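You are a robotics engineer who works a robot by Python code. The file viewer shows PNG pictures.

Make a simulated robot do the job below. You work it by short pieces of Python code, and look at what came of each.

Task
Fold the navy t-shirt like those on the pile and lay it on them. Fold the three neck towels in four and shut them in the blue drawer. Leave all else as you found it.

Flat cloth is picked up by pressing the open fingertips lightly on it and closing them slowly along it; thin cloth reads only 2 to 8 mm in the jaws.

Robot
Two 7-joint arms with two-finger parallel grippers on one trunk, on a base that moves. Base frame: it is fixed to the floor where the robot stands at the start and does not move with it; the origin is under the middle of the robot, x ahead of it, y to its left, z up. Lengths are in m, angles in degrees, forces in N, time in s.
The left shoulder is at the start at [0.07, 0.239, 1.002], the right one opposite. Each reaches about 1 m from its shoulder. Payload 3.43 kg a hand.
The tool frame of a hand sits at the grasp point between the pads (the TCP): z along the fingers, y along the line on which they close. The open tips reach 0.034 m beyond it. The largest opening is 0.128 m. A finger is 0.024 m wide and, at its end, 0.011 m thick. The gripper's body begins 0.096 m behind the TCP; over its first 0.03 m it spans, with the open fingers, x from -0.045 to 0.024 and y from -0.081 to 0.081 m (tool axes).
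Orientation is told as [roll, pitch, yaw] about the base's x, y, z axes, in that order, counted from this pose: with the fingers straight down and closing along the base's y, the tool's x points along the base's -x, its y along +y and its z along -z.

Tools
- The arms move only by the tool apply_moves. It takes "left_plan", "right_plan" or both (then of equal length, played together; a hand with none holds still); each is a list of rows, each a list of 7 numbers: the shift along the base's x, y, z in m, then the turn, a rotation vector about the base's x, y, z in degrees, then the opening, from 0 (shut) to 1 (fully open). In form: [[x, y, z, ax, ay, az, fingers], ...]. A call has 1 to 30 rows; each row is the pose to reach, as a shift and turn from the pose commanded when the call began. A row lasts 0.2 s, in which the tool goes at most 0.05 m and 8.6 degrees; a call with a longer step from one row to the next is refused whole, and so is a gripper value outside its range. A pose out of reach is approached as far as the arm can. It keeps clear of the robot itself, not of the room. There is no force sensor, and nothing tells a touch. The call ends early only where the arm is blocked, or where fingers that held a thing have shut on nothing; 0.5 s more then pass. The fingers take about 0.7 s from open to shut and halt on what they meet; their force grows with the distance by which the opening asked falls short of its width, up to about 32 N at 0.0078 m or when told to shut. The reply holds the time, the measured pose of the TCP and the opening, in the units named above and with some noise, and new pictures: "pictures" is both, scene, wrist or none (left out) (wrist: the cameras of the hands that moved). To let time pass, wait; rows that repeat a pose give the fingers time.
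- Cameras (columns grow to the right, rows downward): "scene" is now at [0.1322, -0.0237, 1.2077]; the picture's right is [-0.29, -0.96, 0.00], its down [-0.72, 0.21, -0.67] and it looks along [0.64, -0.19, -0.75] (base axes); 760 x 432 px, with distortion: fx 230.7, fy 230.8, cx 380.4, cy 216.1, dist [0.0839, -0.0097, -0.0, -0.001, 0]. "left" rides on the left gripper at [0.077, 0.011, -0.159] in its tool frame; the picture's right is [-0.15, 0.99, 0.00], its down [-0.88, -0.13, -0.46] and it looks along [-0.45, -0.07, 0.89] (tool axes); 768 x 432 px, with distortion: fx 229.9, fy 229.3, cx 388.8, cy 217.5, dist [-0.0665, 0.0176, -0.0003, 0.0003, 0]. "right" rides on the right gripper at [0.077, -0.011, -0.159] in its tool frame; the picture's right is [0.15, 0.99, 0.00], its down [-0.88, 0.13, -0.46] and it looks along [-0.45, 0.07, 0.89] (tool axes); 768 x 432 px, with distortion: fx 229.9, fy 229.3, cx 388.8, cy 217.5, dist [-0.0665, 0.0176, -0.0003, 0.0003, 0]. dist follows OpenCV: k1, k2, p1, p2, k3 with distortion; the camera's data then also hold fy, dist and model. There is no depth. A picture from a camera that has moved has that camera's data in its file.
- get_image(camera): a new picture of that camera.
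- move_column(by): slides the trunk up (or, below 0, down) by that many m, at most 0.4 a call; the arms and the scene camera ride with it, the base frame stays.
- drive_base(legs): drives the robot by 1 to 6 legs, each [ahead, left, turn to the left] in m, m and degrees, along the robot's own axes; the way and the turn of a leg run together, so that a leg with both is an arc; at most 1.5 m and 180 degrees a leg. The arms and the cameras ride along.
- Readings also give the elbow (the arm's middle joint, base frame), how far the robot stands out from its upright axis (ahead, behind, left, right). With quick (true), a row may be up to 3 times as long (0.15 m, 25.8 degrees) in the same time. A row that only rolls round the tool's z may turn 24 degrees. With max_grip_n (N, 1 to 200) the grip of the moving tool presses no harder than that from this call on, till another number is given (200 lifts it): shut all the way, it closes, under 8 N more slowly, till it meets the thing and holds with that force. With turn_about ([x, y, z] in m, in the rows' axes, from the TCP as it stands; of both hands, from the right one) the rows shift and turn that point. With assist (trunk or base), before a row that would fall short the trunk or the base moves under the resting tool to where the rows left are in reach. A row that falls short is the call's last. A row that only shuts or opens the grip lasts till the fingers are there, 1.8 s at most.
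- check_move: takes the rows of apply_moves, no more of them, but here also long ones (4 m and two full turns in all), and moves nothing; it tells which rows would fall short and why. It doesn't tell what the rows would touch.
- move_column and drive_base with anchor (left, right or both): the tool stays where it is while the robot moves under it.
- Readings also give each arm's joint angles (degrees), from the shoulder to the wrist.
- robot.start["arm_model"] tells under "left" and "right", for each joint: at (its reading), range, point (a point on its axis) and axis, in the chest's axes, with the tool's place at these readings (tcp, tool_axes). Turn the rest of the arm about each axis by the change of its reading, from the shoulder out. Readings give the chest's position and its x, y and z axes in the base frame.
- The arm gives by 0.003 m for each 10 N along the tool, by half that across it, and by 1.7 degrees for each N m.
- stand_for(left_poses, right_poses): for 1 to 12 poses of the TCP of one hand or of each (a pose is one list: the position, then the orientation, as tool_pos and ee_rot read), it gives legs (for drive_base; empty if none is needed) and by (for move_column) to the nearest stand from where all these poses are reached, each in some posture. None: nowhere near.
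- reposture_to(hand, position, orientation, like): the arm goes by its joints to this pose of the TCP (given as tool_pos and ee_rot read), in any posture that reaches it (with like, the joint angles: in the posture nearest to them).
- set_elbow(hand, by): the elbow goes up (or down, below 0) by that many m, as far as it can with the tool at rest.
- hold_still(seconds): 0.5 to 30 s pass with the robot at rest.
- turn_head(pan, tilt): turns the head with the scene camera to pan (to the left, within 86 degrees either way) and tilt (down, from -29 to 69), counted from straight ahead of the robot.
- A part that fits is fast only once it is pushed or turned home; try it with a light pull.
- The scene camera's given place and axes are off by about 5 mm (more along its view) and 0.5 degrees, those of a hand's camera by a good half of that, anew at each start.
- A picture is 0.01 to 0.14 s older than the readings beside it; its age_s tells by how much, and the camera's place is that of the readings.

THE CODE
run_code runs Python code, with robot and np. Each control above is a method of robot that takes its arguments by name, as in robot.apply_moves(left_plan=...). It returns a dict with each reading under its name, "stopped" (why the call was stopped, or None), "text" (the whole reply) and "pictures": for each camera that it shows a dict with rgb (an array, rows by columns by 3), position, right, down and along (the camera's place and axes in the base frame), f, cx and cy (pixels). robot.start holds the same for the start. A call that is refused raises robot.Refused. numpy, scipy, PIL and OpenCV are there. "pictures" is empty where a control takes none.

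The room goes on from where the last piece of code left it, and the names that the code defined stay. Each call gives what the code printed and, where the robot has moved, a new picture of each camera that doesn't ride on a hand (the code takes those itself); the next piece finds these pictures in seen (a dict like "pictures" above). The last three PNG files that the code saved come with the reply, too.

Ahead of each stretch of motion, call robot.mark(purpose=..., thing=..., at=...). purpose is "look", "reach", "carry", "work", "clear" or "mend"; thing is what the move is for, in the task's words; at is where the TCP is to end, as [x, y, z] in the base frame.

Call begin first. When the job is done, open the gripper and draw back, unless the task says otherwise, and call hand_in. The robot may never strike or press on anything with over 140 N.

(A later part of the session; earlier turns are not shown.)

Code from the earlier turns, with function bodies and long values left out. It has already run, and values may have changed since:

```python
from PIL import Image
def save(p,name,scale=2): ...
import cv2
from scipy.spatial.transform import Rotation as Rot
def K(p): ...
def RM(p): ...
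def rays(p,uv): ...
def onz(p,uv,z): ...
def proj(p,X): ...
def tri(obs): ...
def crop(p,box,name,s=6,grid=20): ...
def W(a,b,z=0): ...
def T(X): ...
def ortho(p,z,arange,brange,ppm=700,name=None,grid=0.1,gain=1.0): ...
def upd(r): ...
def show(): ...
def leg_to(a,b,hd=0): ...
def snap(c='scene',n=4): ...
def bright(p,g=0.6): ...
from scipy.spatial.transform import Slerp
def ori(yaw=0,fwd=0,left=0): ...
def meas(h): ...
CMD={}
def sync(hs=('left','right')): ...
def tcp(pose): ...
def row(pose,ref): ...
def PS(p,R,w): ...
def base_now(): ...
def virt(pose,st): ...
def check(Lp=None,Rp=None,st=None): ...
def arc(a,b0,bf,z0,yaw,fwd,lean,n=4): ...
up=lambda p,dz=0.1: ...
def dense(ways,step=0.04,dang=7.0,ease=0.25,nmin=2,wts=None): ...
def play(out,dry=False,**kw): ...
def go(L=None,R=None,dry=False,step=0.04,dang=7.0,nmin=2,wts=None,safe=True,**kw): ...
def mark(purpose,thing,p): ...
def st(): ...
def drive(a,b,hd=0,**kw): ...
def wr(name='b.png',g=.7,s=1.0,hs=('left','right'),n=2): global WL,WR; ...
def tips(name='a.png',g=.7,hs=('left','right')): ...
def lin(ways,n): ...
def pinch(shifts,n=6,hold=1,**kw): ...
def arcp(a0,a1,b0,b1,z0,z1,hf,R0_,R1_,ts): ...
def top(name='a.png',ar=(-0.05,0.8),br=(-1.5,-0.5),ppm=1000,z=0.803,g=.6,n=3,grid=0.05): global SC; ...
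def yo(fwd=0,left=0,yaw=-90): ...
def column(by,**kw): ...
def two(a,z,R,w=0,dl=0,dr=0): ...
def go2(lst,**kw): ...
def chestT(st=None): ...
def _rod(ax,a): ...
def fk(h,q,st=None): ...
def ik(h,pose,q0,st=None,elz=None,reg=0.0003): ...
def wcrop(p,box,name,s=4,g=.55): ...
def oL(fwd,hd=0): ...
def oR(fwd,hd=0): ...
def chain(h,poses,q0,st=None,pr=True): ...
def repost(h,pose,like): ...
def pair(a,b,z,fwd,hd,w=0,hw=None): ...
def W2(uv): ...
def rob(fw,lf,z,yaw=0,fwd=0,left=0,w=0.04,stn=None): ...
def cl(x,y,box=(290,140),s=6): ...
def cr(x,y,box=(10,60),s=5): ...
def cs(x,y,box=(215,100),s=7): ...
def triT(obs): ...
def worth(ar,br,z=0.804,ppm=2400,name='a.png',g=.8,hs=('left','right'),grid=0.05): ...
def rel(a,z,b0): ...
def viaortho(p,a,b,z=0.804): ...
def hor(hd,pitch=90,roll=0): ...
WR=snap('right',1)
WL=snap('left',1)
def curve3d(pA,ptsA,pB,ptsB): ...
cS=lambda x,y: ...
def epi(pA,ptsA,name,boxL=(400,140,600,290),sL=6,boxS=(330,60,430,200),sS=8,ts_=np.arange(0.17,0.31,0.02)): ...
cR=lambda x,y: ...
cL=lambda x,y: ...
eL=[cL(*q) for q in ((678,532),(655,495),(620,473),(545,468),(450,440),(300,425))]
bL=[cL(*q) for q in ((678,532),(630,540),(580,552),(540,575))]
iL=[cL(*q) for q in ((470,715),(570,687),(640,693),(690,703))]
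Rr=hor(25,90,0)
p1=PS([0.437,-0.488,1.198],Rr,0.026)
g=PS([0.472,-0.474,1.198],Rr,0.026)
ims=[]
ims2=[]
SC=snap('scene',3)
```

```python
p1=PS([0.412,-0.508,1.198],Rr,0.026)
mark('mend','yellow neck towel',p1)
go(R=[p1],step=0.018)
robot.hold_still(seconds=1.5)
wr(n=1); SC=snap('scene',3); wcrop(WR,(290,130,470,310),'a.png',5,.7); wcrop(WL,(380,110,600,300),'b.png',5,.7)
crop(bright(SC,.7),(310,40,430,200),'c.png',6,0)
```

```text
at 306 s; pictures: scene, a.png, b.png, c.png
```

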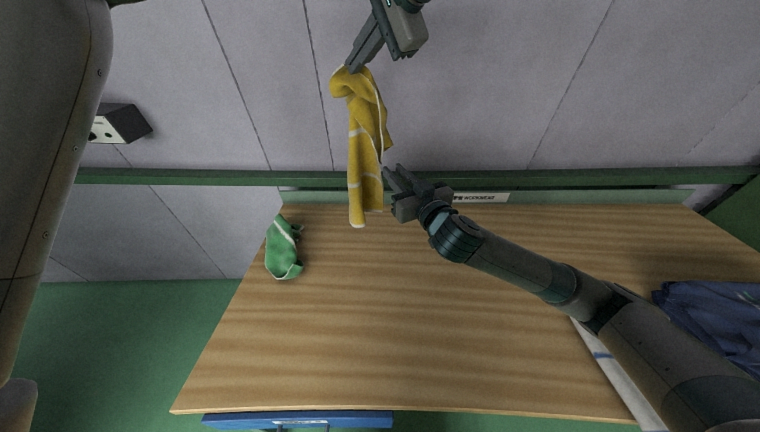

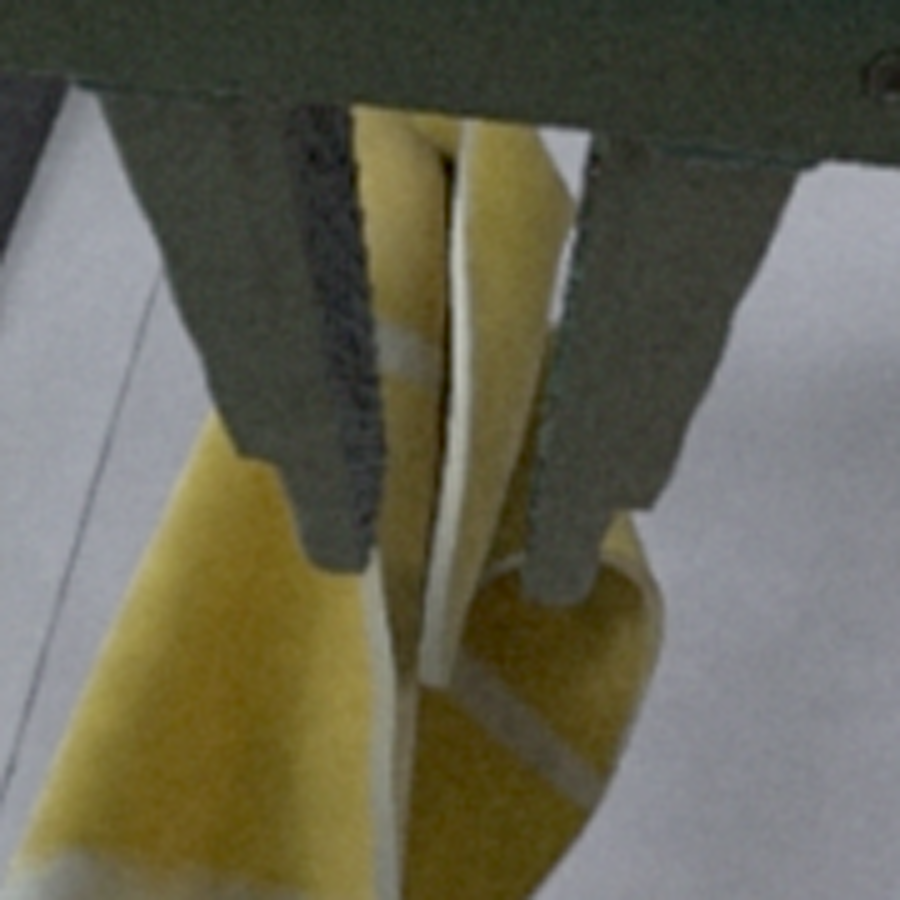

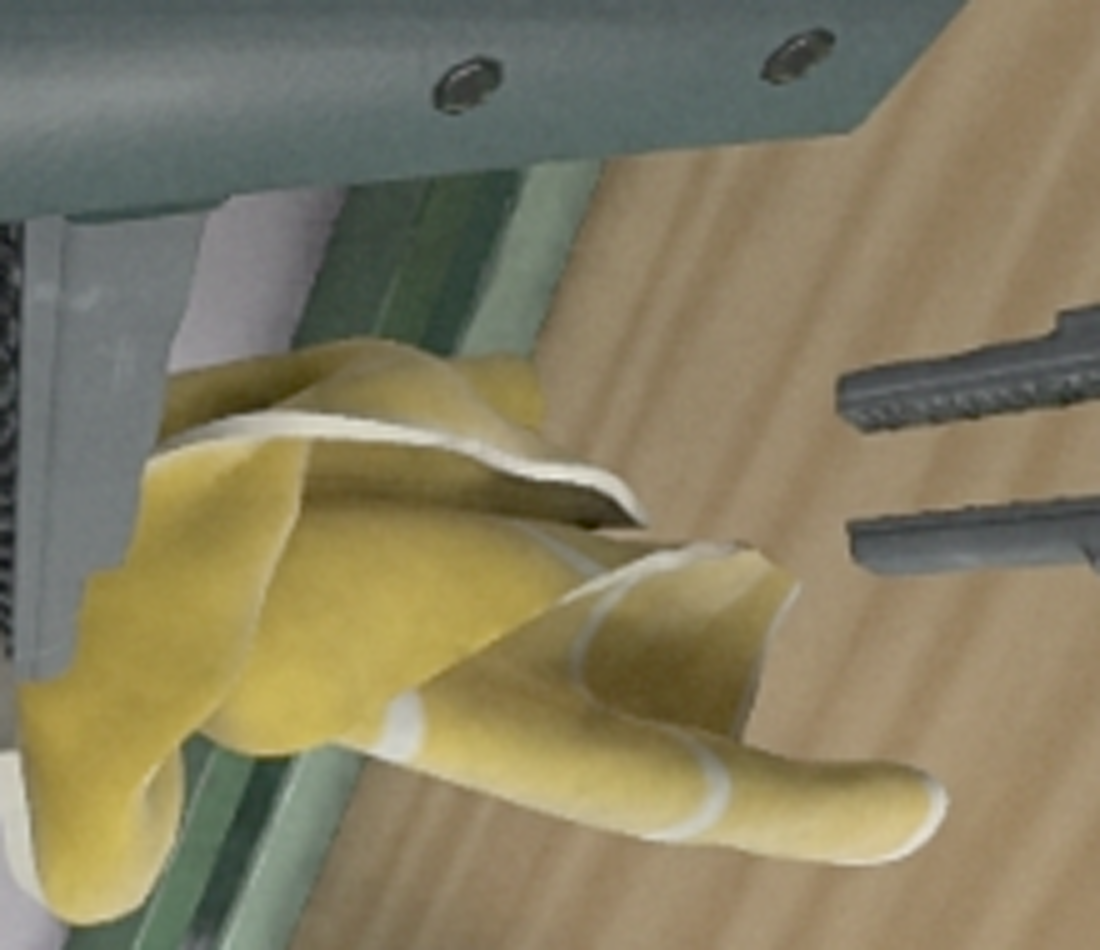

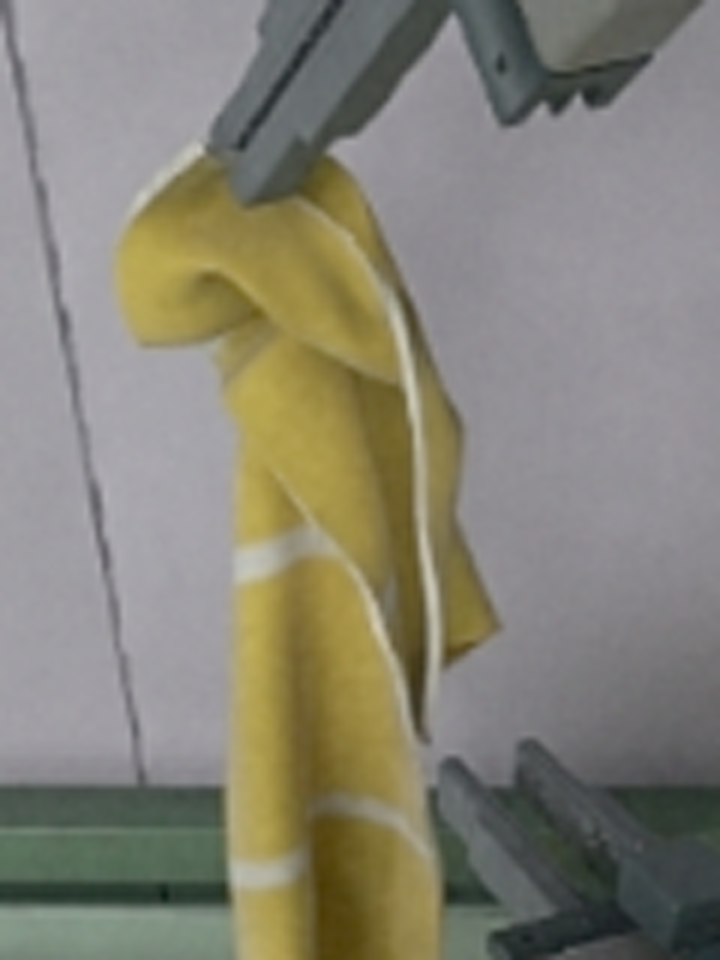

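```python
ims=[];ims2=[]
for i in range(3):
    wr(n=1); ims.append(wcrop(WR,(310,170,450,310),None,3.6,.7)); ims2.append(wcrop(WL,(440,150,580,290),None,3.6,.7))
Image.fromarray(np.vstack([np.hstack(ims),np.hstack(ims2)])).save('a.png')
wr(n=3); SC=snap('scene',3)
wcrop(WR,(290,130,470,330),'b.png',5,.7); wcrop(WL,(380,110,600,300),'c.png',5,.7)
```

```text
at 308 s; pictures: a.png, b.png, c.png
```

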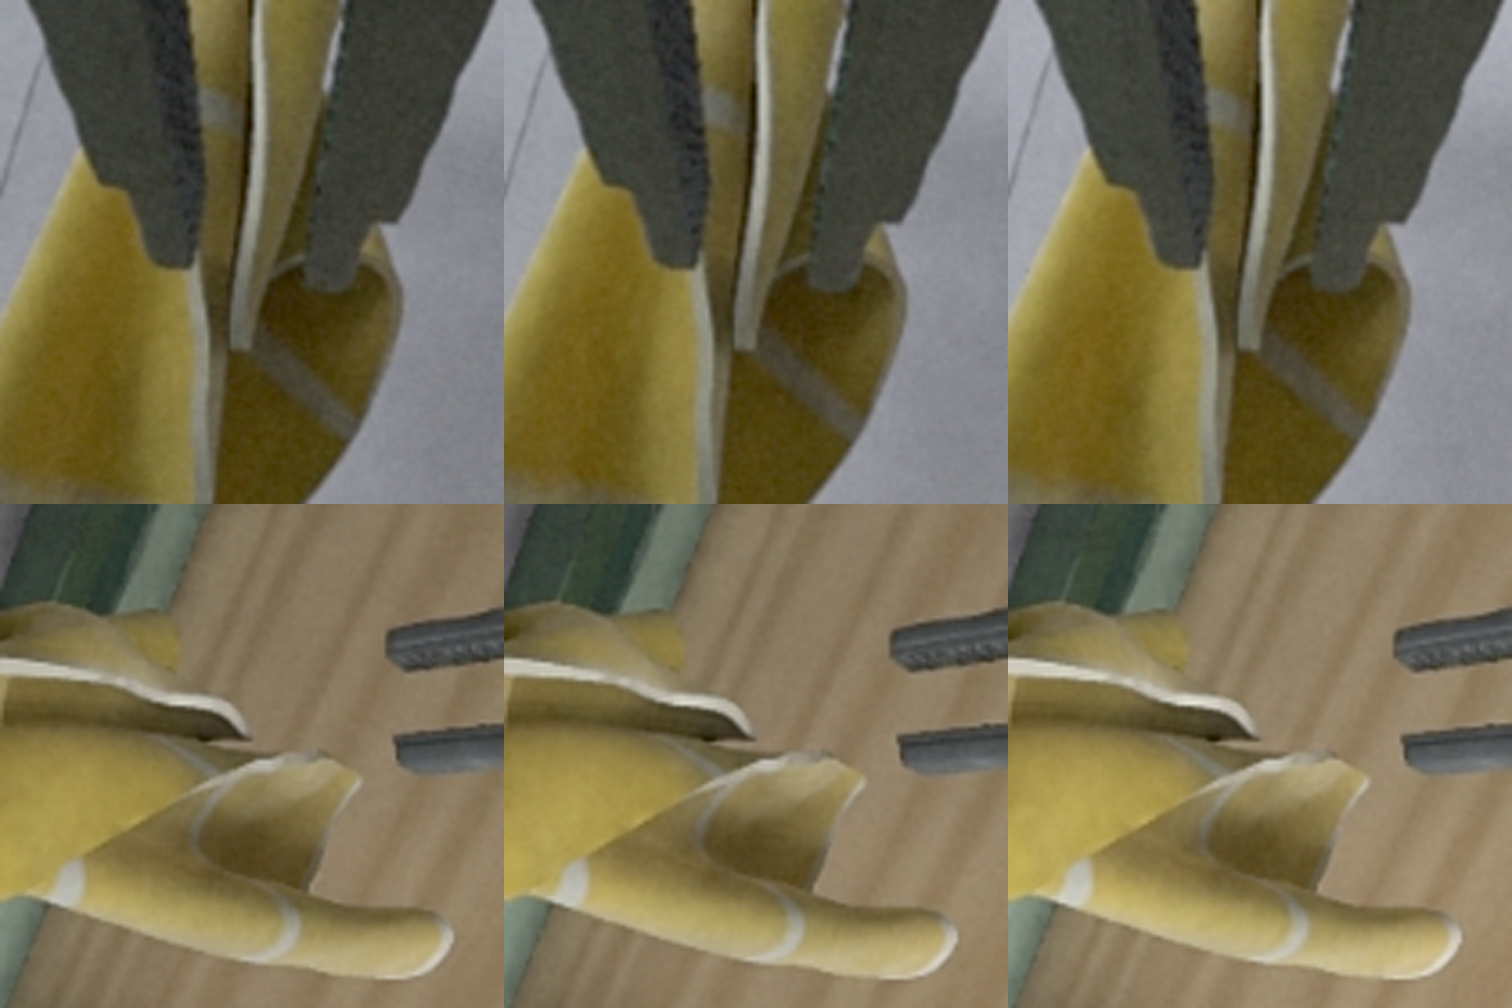

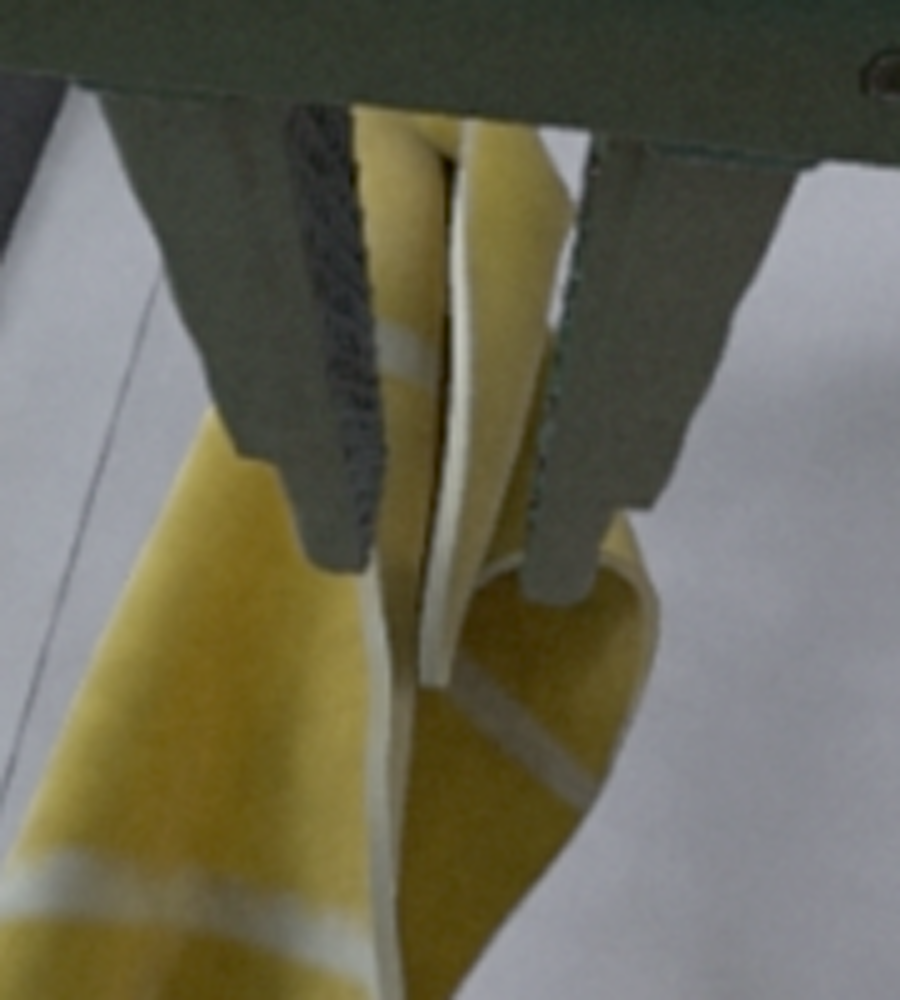

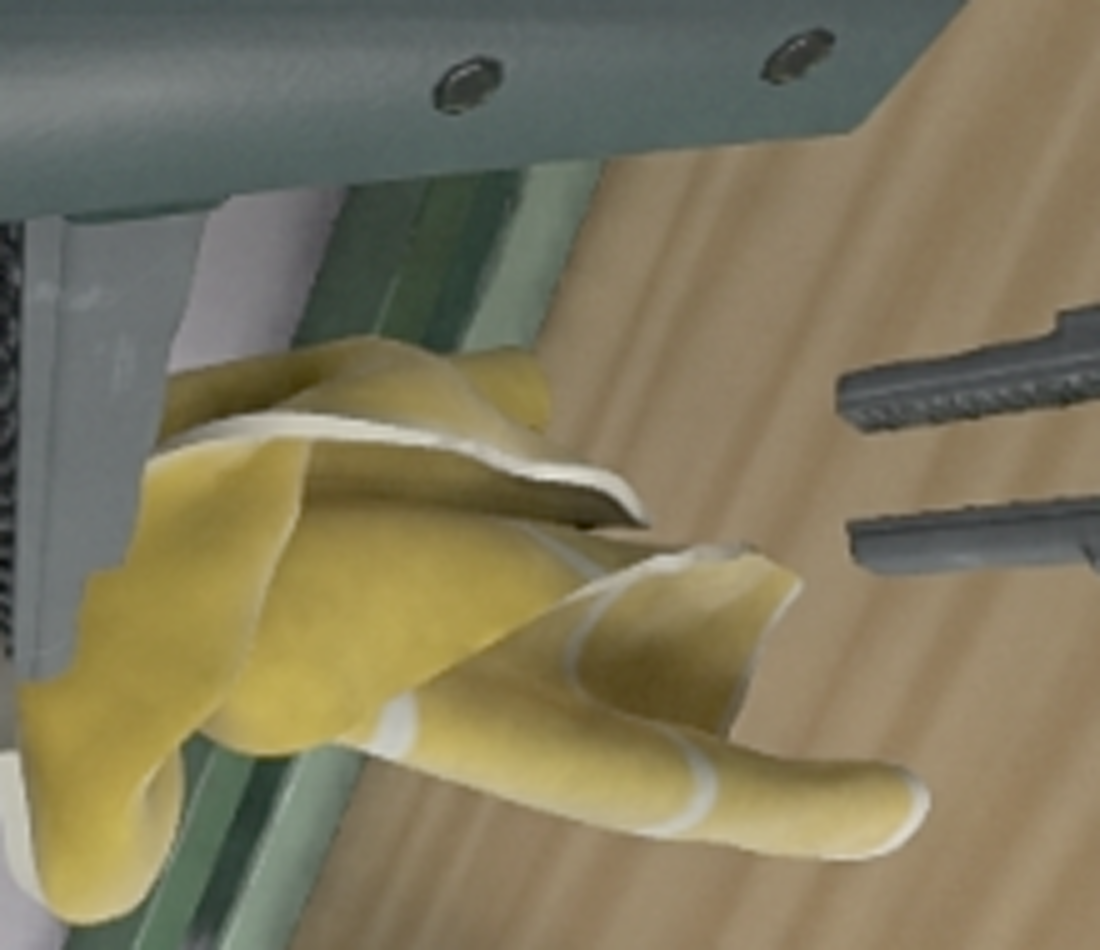

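```python
cS=lambda x,y: cs(x,y,(310,40),6)
print(triT([(WR,cR(432,685)),(WL,cL(645,524))]), triT([(WR,cR(432,685)),(WL,cL(645,524)),(SC,cS(426,742))]))
eL=[cL(*q) for q in ((645,524),(622,492),(590,473),(530,468),(440,440),(300,425))]
eS=[cS(*q) for q in ((426,742),(434,680),(434,610),(422,530),(418,430),(400,320))]
P=[cR(433,680),cR(437,610),cR(447,530),cR(458,440),cR(461,350),cR(460,250)]
print(curve3d(WR,P,WL,eL).round(3)); print(curve3d(WL,eL,SC,eS).round(3))
iL=[cL(*q) for q in ((470,655),(560,603),(620,575),(680,556),(745,547))]
iS=[cS(*q) for q in ((280,480),(340,555),(380,620),(405,700),(425,780),(437,850))]
print(curve3d(WL,iL,SC,iS).round(3))
print(curve3d(WR,[cR(372,560),cR(378,640),cR(380,760),cR(385,900),cR(388,970)],WL,iL).round(3))
print(curve3d(WR,[cR(372,560),cR(378,640),cR(380,760),cR(385,900),cR(388,970)],SC,iS).round(3))
print('stripe on edge',triT([(WR,cR(385,965)),(SC,cS(435,860))]))
```

```text
(array([ 0.4638, -0.4823,  1.1817]), [2.0, -0.1, 0.2, 1.4]) (array([ 0.4634, -0.4848,  1.1824]), [-0.0, 0.5, -0.6, 3.0, -1.6, 0.4])
[[ 0.466 -0.483  1.184  0.068]
 [ 0.462 -0.484  1.198  0.005]
 [ 0.457 -0.486  1.216  0.037]
 [ 0.455 -0.487  1.238  0.05 ]
 [ 0.457 -0.482  1.264  0.011]
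 [ 0.451 -0.481  1.29   0.007]]
[[ 0.462 -0.485  1.184  3.088]
 [ 0.475 -0.488  1.177  0.526]
 [ 0.485 -0.49   1.18   0.018]
 [ 0.522 -0.488  1.15   0.425]
 [ 0.58  -0.489  1.121  0.01 ]
 [ 0.722 -0.482  1.037  2.157]]
[[ 0.429 -0.438  1.308  0.016]
 [ 0.425 -0.455  1.289  0.056]
 [ 0.423 -0.465  1.272  0.048]
 [ 0.42  -0.474  1.254  0.006]
 [ 0.417 -0.481  1.227  0.017]]
[[ 0.429 -0.484  1.198  1.8  ]
 [ 0.435 -0.484  1.183  2.128]
 [ 0.443 -0.485  1.161  1.771]
 [ 0.452 -0.486  1.136  1.677]
 [ 0.456 -0.487  1.123  1.68 ]]
[[ 0.427 -0.487  1.197  0.01 ]
 [ 0.43  -0.489  1.181  0.035]
 [ 0.433 -0.492  1.159  0.031]
 [ 0.442 -0.494  1.136  0.756]
 [ 0.455 -0.492  1.126  2.23 ]]
stripe on edge (array([ 0.4491, -0.4928,  1.1252]), [-1.4, 0.7, -0.4, 0.3])
at 308 s; pictures: none, as the robot has not moved
```

```python
print('upper stripe at edge',triT([(WL,cL(603,580)),(SC,cS(385,622))]))
print('lower stripe at edge',triT([(WL,cL(745,547)),(SC,cS(435,860)),(WR,cR(385,965))]))
print('upper stripe far',triT([(WL,cL(520,526)),(WR,cR(436,372))]))
def show(pts,name='a.png'):
    a=wcrop(WR,(290,130,470,330),None,4,.7).copy(); b=wcrop(WL,(420,110,600,310),None,4,.7).copy()
    c=cv2.resize(bright(SC,.7)['rgb'][80:200,340:420],None,fx=20/3,fy=20/3,interpolation=cv2.INTER_CUBIC)[:800]
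    for i,X in enumerate(pts):
        X=W(*X)
        for im,u in ((a,(np.array(W2(proj(WR,X)[0]))-(290,130)+.5)*4),(b,(np.array(W2(proj(WL,X)[0]))-(420,110)+.5)*4),(c,(proj(SC,X)[0]-(340,80)+.5)*20/3)):
            u=tuple(int(v) for v in u); cv2.circle(im,u,2,(255,0,0),-1); cv2.putText(im,str(i),(u[0]+4,u[1]),0,.45,(255,0,0),1)
    Image.fromarray(np.hstack([a,b,c])).save(name)
show([(0.43,-0.485,1.198),(0.445,-0.478,1.2),(0.46,-0.471,1.205),(0.4635,-0.484,1.182),(0.449,-0.493,1.125),(0.455,-0.487,1.238)])
print(T(WL['position']),T(WR['position']),T(SC['position']))
```

```text
upper stripe at edge (array([ 0.4332, -0.4672,  1.2569]), [-1.6, 3.9, -2.0, 0.0])
lower stripe at edge (array([ 0.4545, -0.4893,  1.1239]), [-1.6, 2.1, -1.5, -0.3, -0.5, -0.8])
upper stripe far (array([ 0.4587, -0.471 ,  1.2597]), [0.3, 3.0, 3.0, -0.2])
[ 0.3026 -0.4693  1.5388] [ 0.2423 -0.6007  1.1209] [-0.1288 -0.4946  1.5178]
at 308 s; pictures: a.png
```

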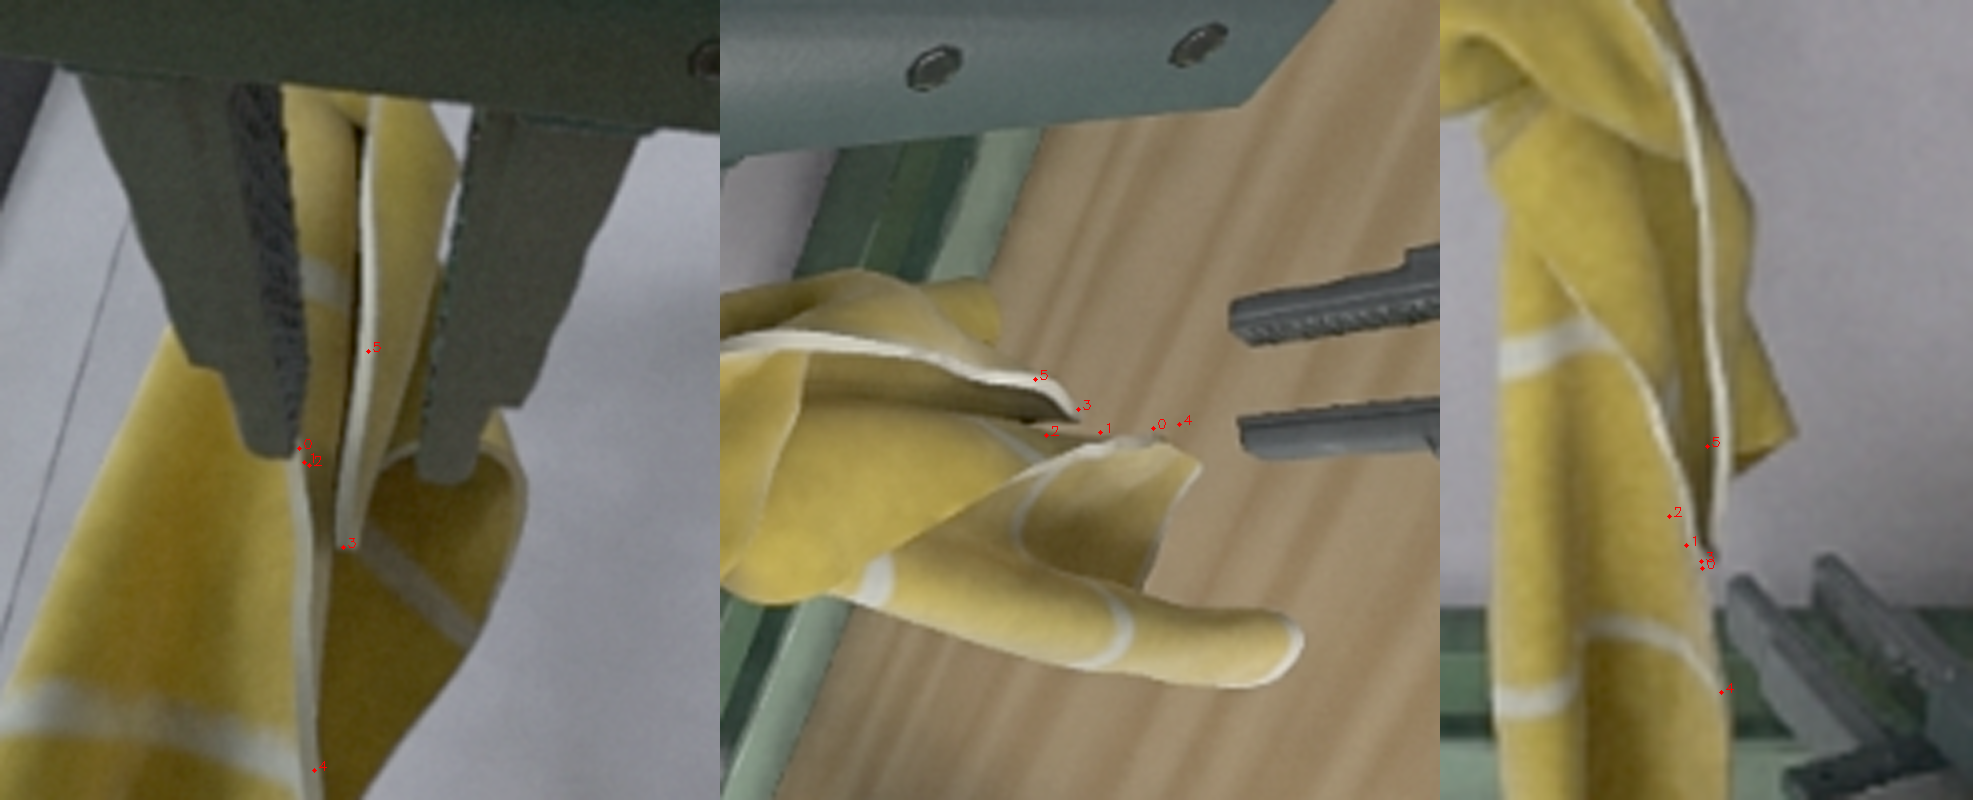

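```python
print('lobe',triT([(WR,cR(640,540)),(SC,cS(498,628)),(WL,cL(548,400))]))
def uv(u,v,z,hd=25):
    c,s=np.cos(np.radians(hd)),np.sin(np.radians(hd)); return np.array([c*v-s*u,s*v+c*u,z])
def touv(p,hd=25):
    c,s=np.cos(np.radians(hd)),np.sin(np.radians(hd)); return np.array([-s*p[0]+c*p[1],c*p[0]+s*p[1],p[2]]).round(4)
print(touv(CMD['right'][0]), touv(triT([(WR,cR(640,540)),(SC,cS(498,628)),(WL,cL(548,400))])[0]))
way=[PS(uv(-0.664,0.185,1.165),Rr,0.024),PS(uv(-0.666,0.218,1.158),Rr,0.024),PS(uv(-0.645,0.224,1.158),Rr,0.028),PS(uv(-0.624,0.224,1.160),Rr,0.034)]
mark('reach','yellow neck towel',way[-1])
go(R=way,step=0.013)
wr(n=2); SC=snap('scene',2); wcrop(WR,(290,130,470,310),'a.png',5,.7); wcrop(WL,(380,110,600,300),'b.png',5,.7)
crop(bright(SC,.7),(310,40,430,200),'c.png',6,0)
```

```text
lobe (array([ 0.487 , -0.5161,  1.2255]), [4.5, 0.6, -2.4, 1.3, -0.3, 8.7])
[-0.6345  0.1587  1.198 ] [-0.6736  0.2233  1.2255]
at 312 s; pictures: scene, a.png, b.png, c.png
```

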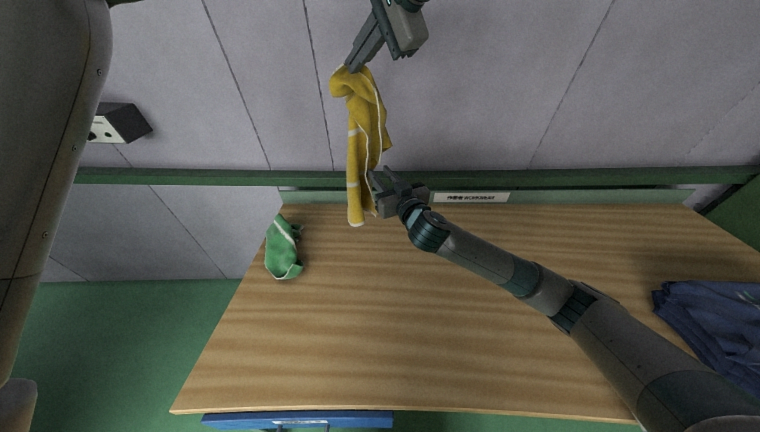

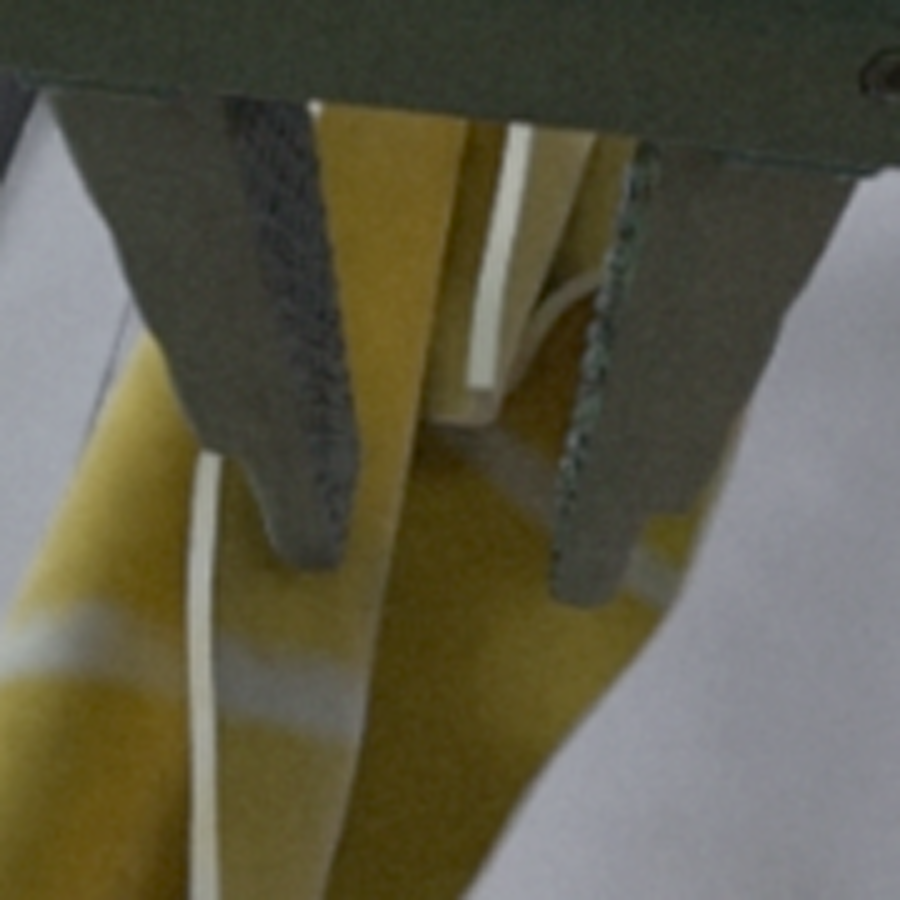

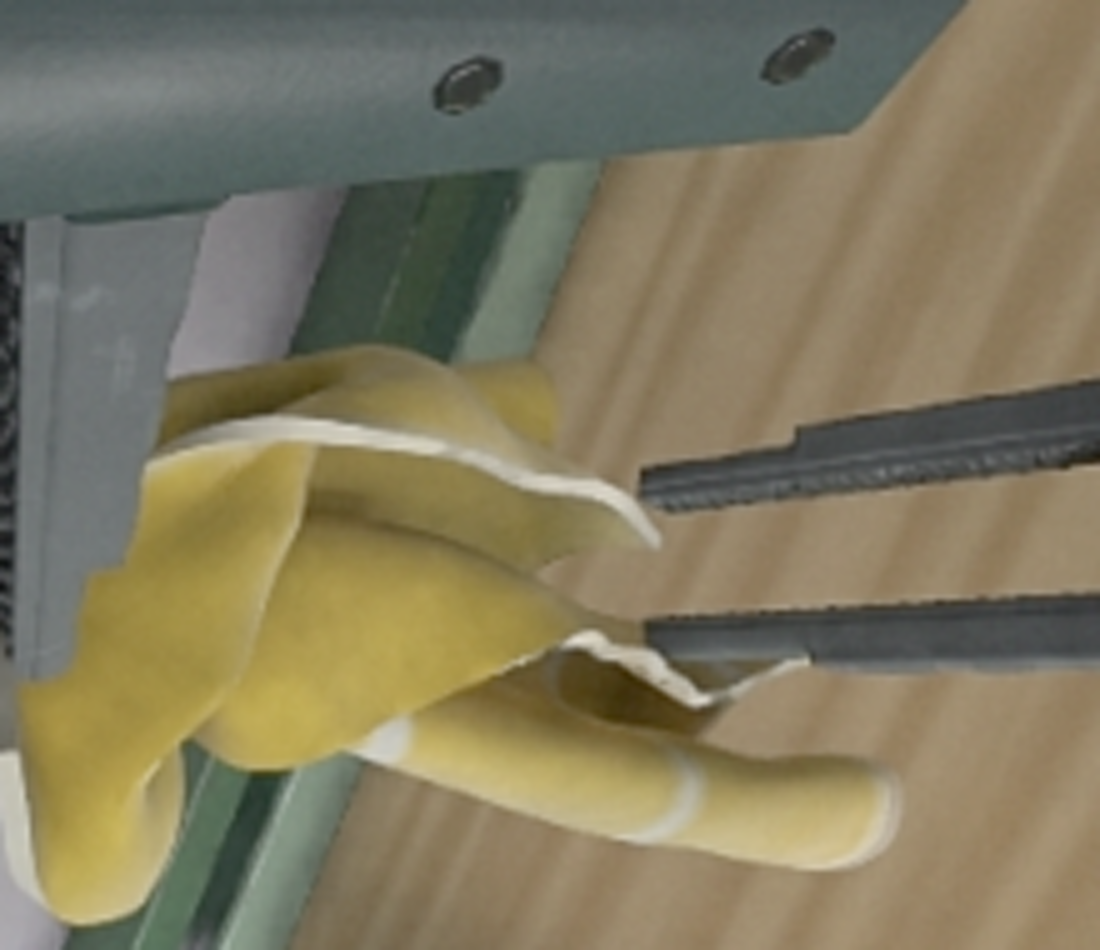

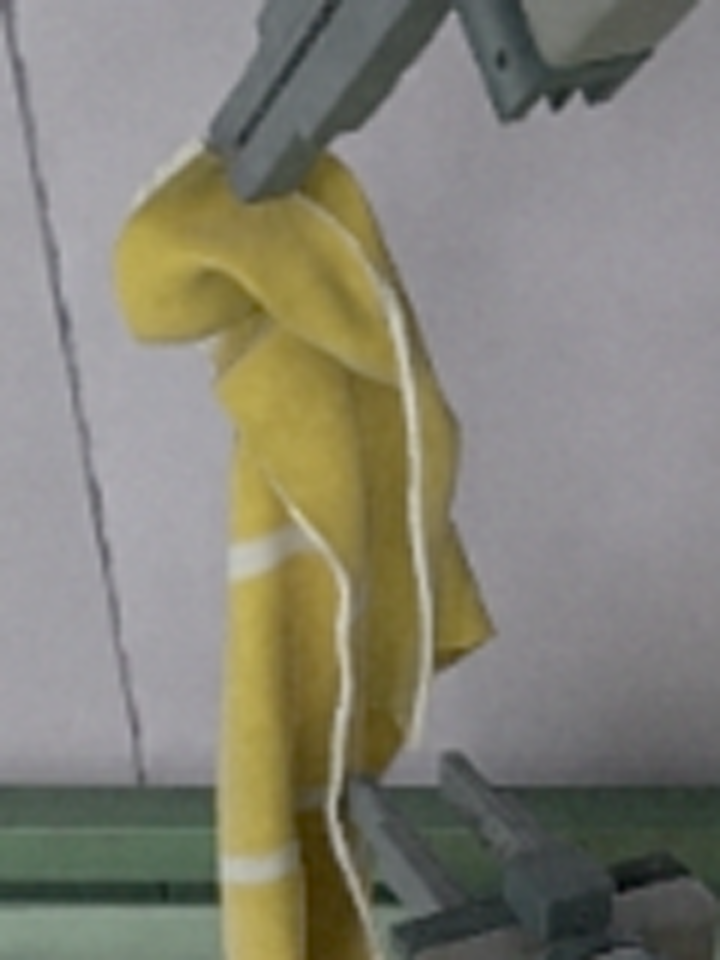

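```python
c,e=triT([(WR,cR(482,388)),(WL,cL(658,546))]); print(c,e,touv(c))
cu=touv(c)
g=PS(uv(cu[0]+0.001,cu[1]+0.021,cu[2]+0.015),Rr,0.028)
print(touv(g[0]))
way=[PS(uv(cu[0]+0.003,0.226,cu[2]-0.005),Rr,0.030),g]
mark('reach','yellow neck towel',g)
go(R=way,step=0.012)
wr(n=1); wcrop(WR,(290,130,470,310),'a.png',5,.7); wcrop(WL,(380,110,600,300),'b.png',5,.7)
```

```text
[ 0.4577 -0.4772  1.1815] [2.5, -0.1, 0.1, 1.5] [-0.6259  0.2131  1.1815]
[-0.6249  0.2341  1.1965]
at 314 s; pictures: scene, a.png, b.png
```

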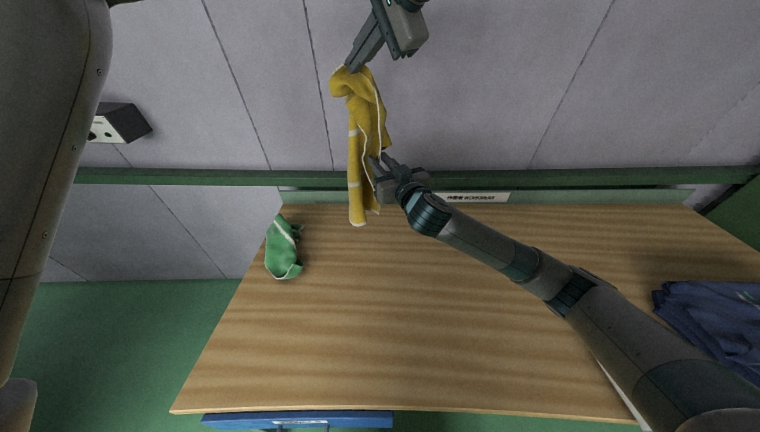

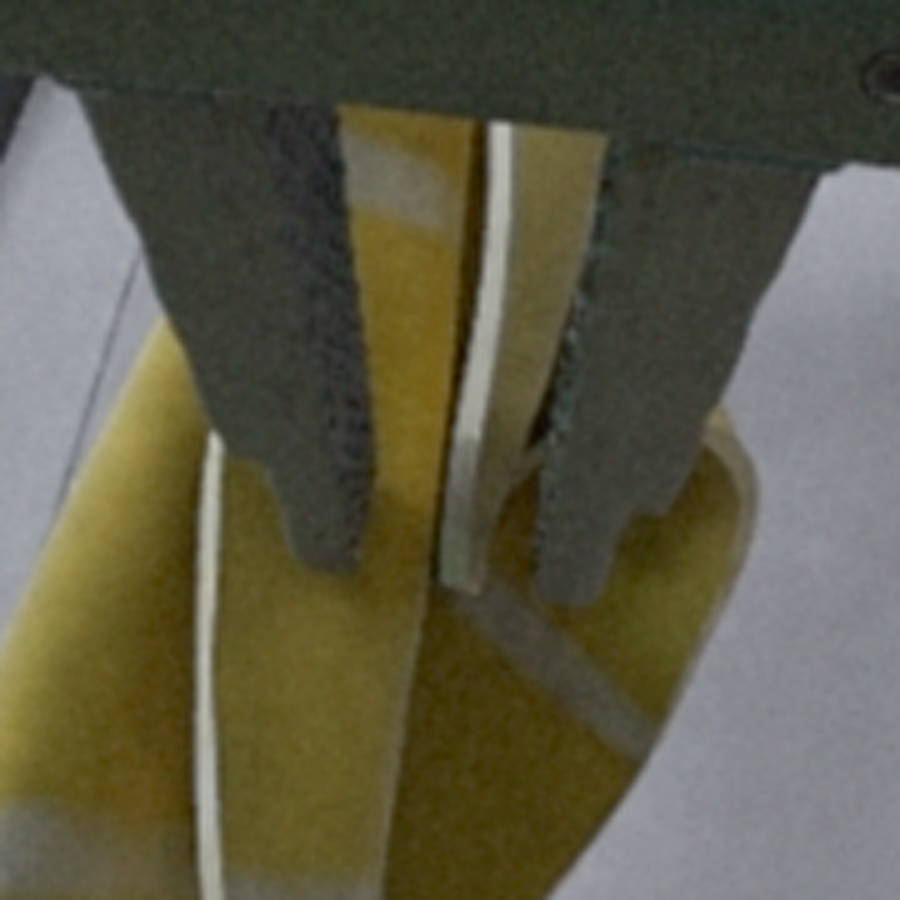

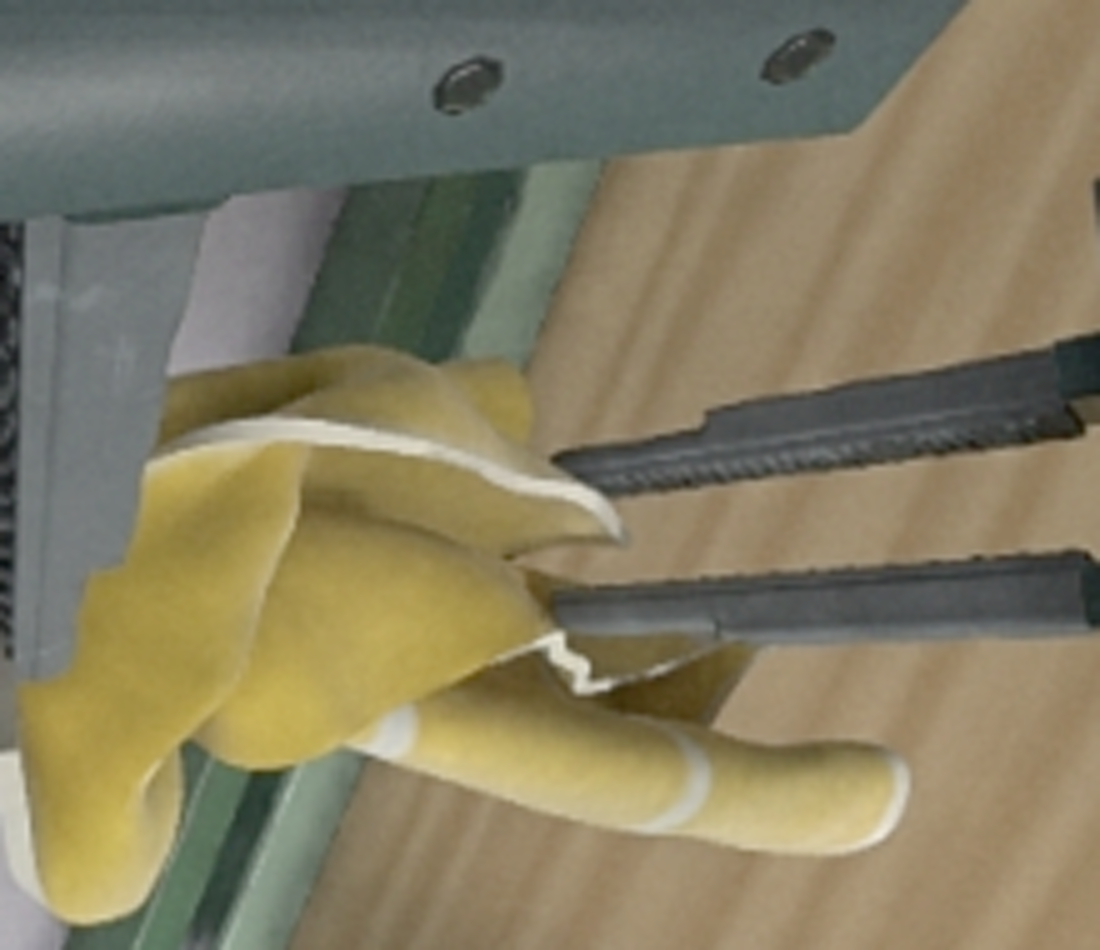

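```python
c,e=triT([(WR,cR(455,582)),(WL,cL(624,541))]); print(c,e,touv(c),touv(CMD['right'][0]))
bite=touv(CMD['right'][0])[1]-touv(c)[1]; print('bite',bite)
adv=max(0,min(0.006,0.016-bite))
mark('reach','yellow neck towel',CMD['right'])
pinch({'right':uv(0.002,adv,0.0)},n=4,hold=2); st()
wr(n=1); wcrop(WR,(290,130,470,310),'a.png',5,.7); wcrop(WL,(380,110,600,300),'b.png',5,.7)
```

```text
[ 0.4676 -0.4748  1.1813] [2.0, -0.1, 0.1, 1.1] [-0.6279  0.2231  1.1813] [-0.6249  0.2341  1.1965]
bite 0.01100000000000001
left tip [ 0.46   -0.4215  1.4104] cmd-meas mm [ 0.   1.5 -0.4] dir [ 0.56  0.56 -0.61] w 0.0027 j [129.7, 0.5, -108.5, 72.5, 82.5, -103.6, 13.4]
right tip [ 0.4801 -0.4638  1.1965] cmd-meas mm [-0.2  0.3  0. ] dir [0.91 0.42 0.  ] w 0.0027 j [52.8, 23.5, -59.6, 115.7, -9.8, -56.2, 59.9]
base [-0.269 -0.495  0.5    1.302] t 314.8 stopped None
at 316 s; pictures: scene, a.png, b.png
```

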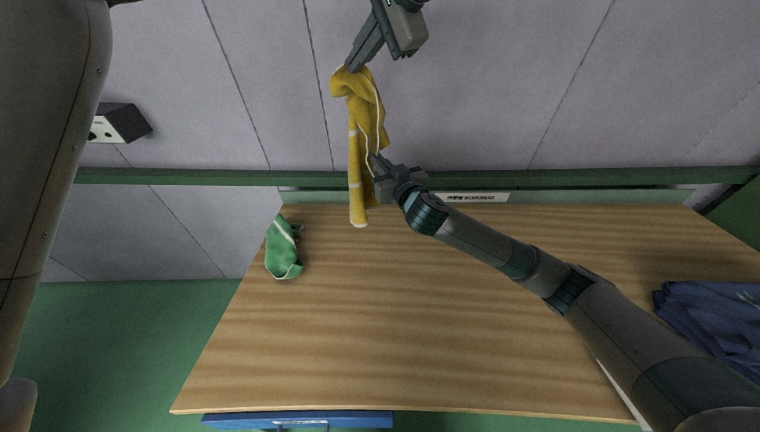

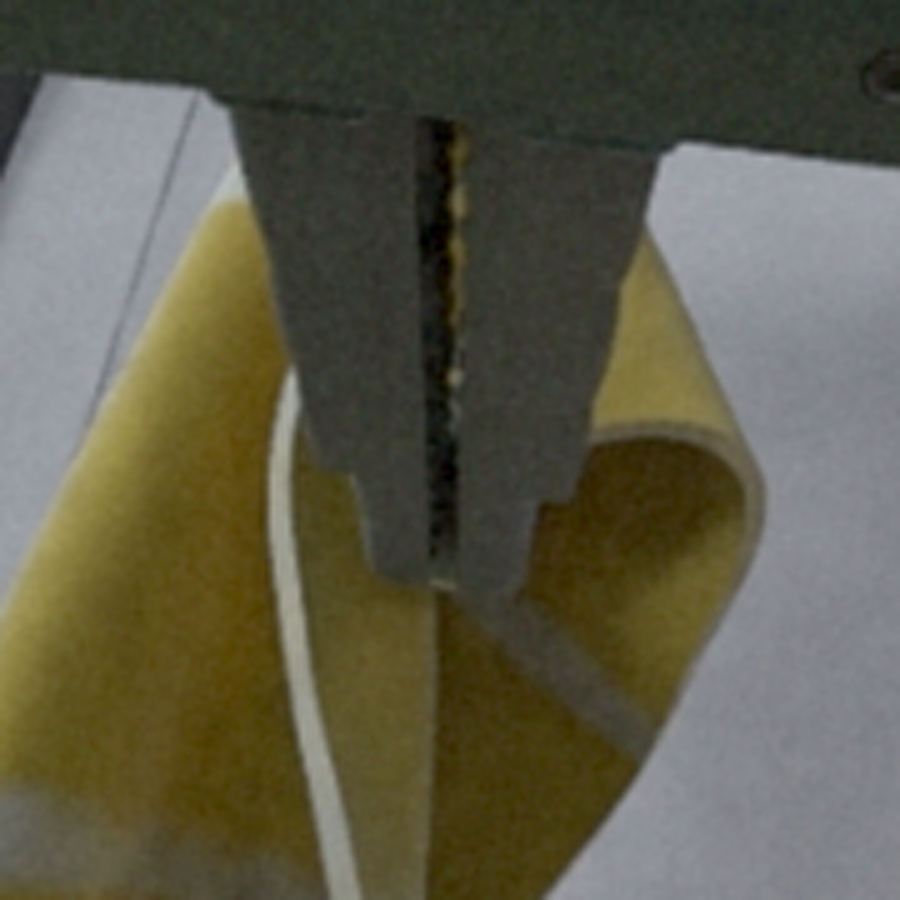

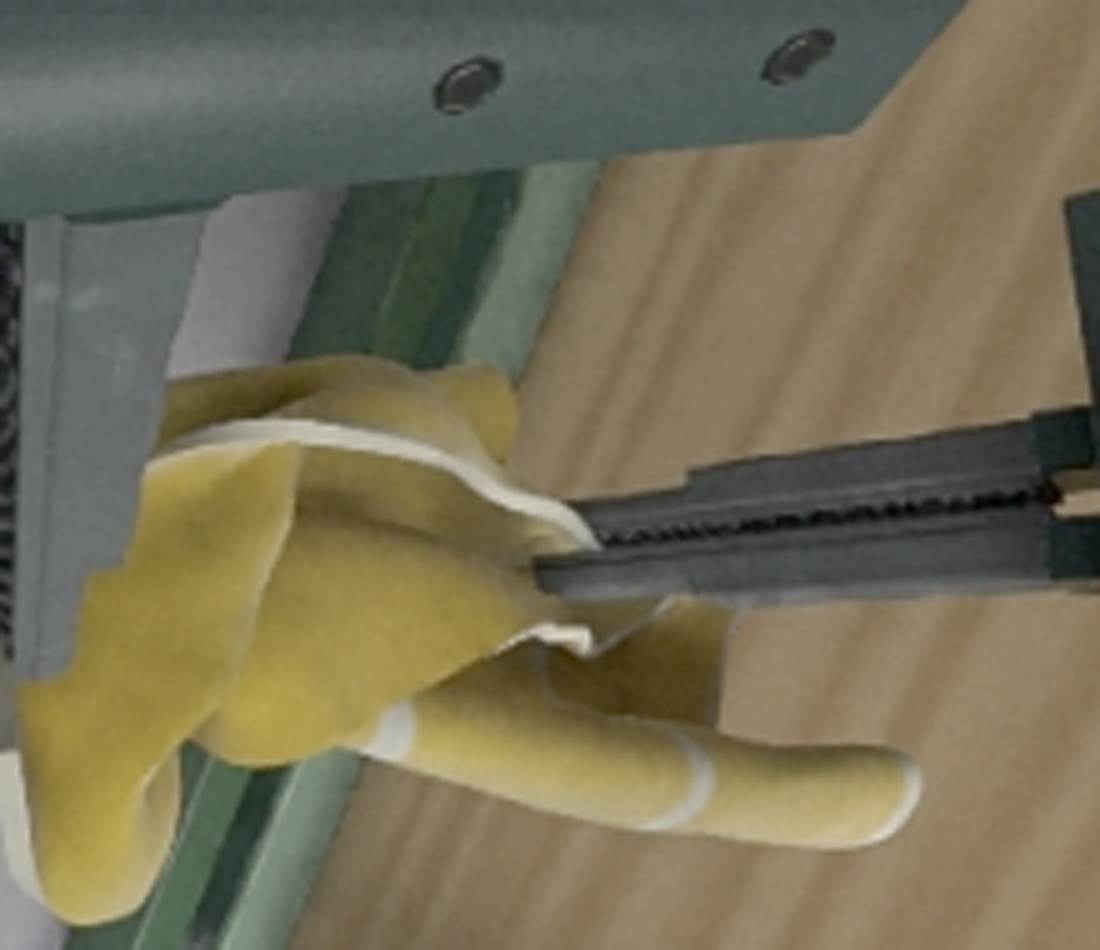

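```python
L0,R0_=CMD['left'],CMD['right']
Lf,Rf=pair(0.216,-0.495,1.39,45,0,hw=0.12)
sl=Slerp([0,1],Rot.concatenate([L0[1],Lf[1]])); sr=Slerp([0,1],Rot.concatenate([R0_[1],Rf[1]]))
d0=R0_[0]-L0[0]; d1=Rf[0]-Lf[0]; n0,n1=np.linalg.norm(d0),np.linalg.norm(d1); om=np.arccos(d0@d1/n0/n1)
Lw=[];Rw=[]
for t in np.linspace(0,1,7)[1:]:
    pl=L0[0]+(Lf[0]-L0[0])*t
    d=(np.sin((1-t)*om)*d0/n0+np.sin(t*om)*d1/n1)/np.sin(om)*(n0+(n1-n0)*t**2)
    Lw.append(PS(pl,sl(min(1,t*1.3)),0)); Rw.append(PS(pl+d,sr(t),0))
out=dense({'left':[L0]+Lw,'right':[R0_]+Rw},0.04,7)
print(len(out['left']),check(out['left'][-30:],out['right'][-30:])['text'])
for l,r in zip(Lw,Rw):
    # gripper body centres
    bl=l[0]-l[1].apply([0,0,0.17]); br=r[0]-r[1].apply([0,0,0.17]); print(l[0].round(3),r[0].round(3),np.linalg.norm(bl-br).round(3))
```

```text
14 every row is in reach
[ 0.419 -0.412  1.407] [ 0.438 -0.504  1.208] 0.296
[ 0.379 -0.405  1.403] [ 0.395 -0.54   1.229] 0.278
[ 0.338 -0.397  1.4  ] [ 0.351 -0.571  1.259] 0.269
[ 0.297 -0.39   1.397] [ 0.307 -0.595  1.296] 0.267
[ 0.257 -0.382  1.393] [ 0.262 -0.61   1.341] 0.259
[ 0.216 -0.375  1.39 ] [ 0.216 -0.615  1.39 ] 0.24
at 318 s; pictures: scene
```

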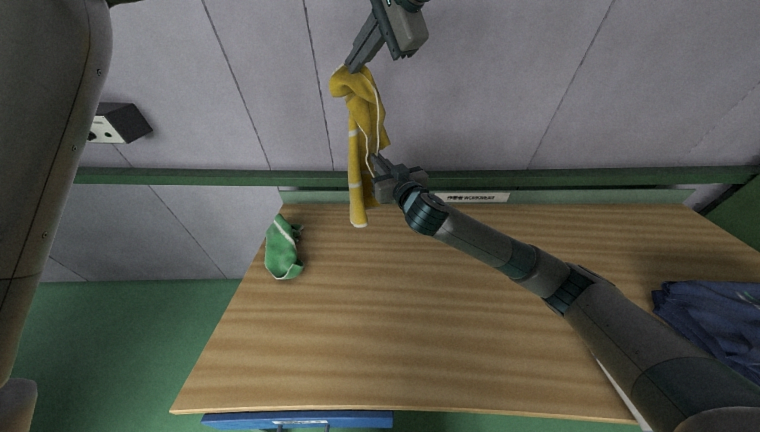

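```python
mark('work','yellow neck towel',Rf)
go(Lw,Rw,step=0.03,dang=6); st()
wr(n=1); SC=snap('scene',2); Image.fromarray(bright(SC,.7)['rgb']).resize((1520,864),Image.BICUBIC).save('a.png')
```

```text
left tip [ 0.2159 -0.3752  1.3898] cmd-meas mm [0.1 0.2 0.2] dir [ 0.71  0.   -0.71] w 0.0026 j [140.2, 34.3, -88.6, 132.6, 95.8, -90.1, 8.1]
right tip [ 0.2158 -0.6141  1.3904] cmd-meas mm [ 0.2 -0.9 -0.4] dir [ 0.71  0.   -0.71] w 0.0027 j [131.3, 34.5, -77.7, 133.0, 94.7, -99.6, 9.0]
base [-0.269 -0.495  0.5    1.303] t 321.6 stopped None
at 324 s; pictures: scene, b.png, a.png
```

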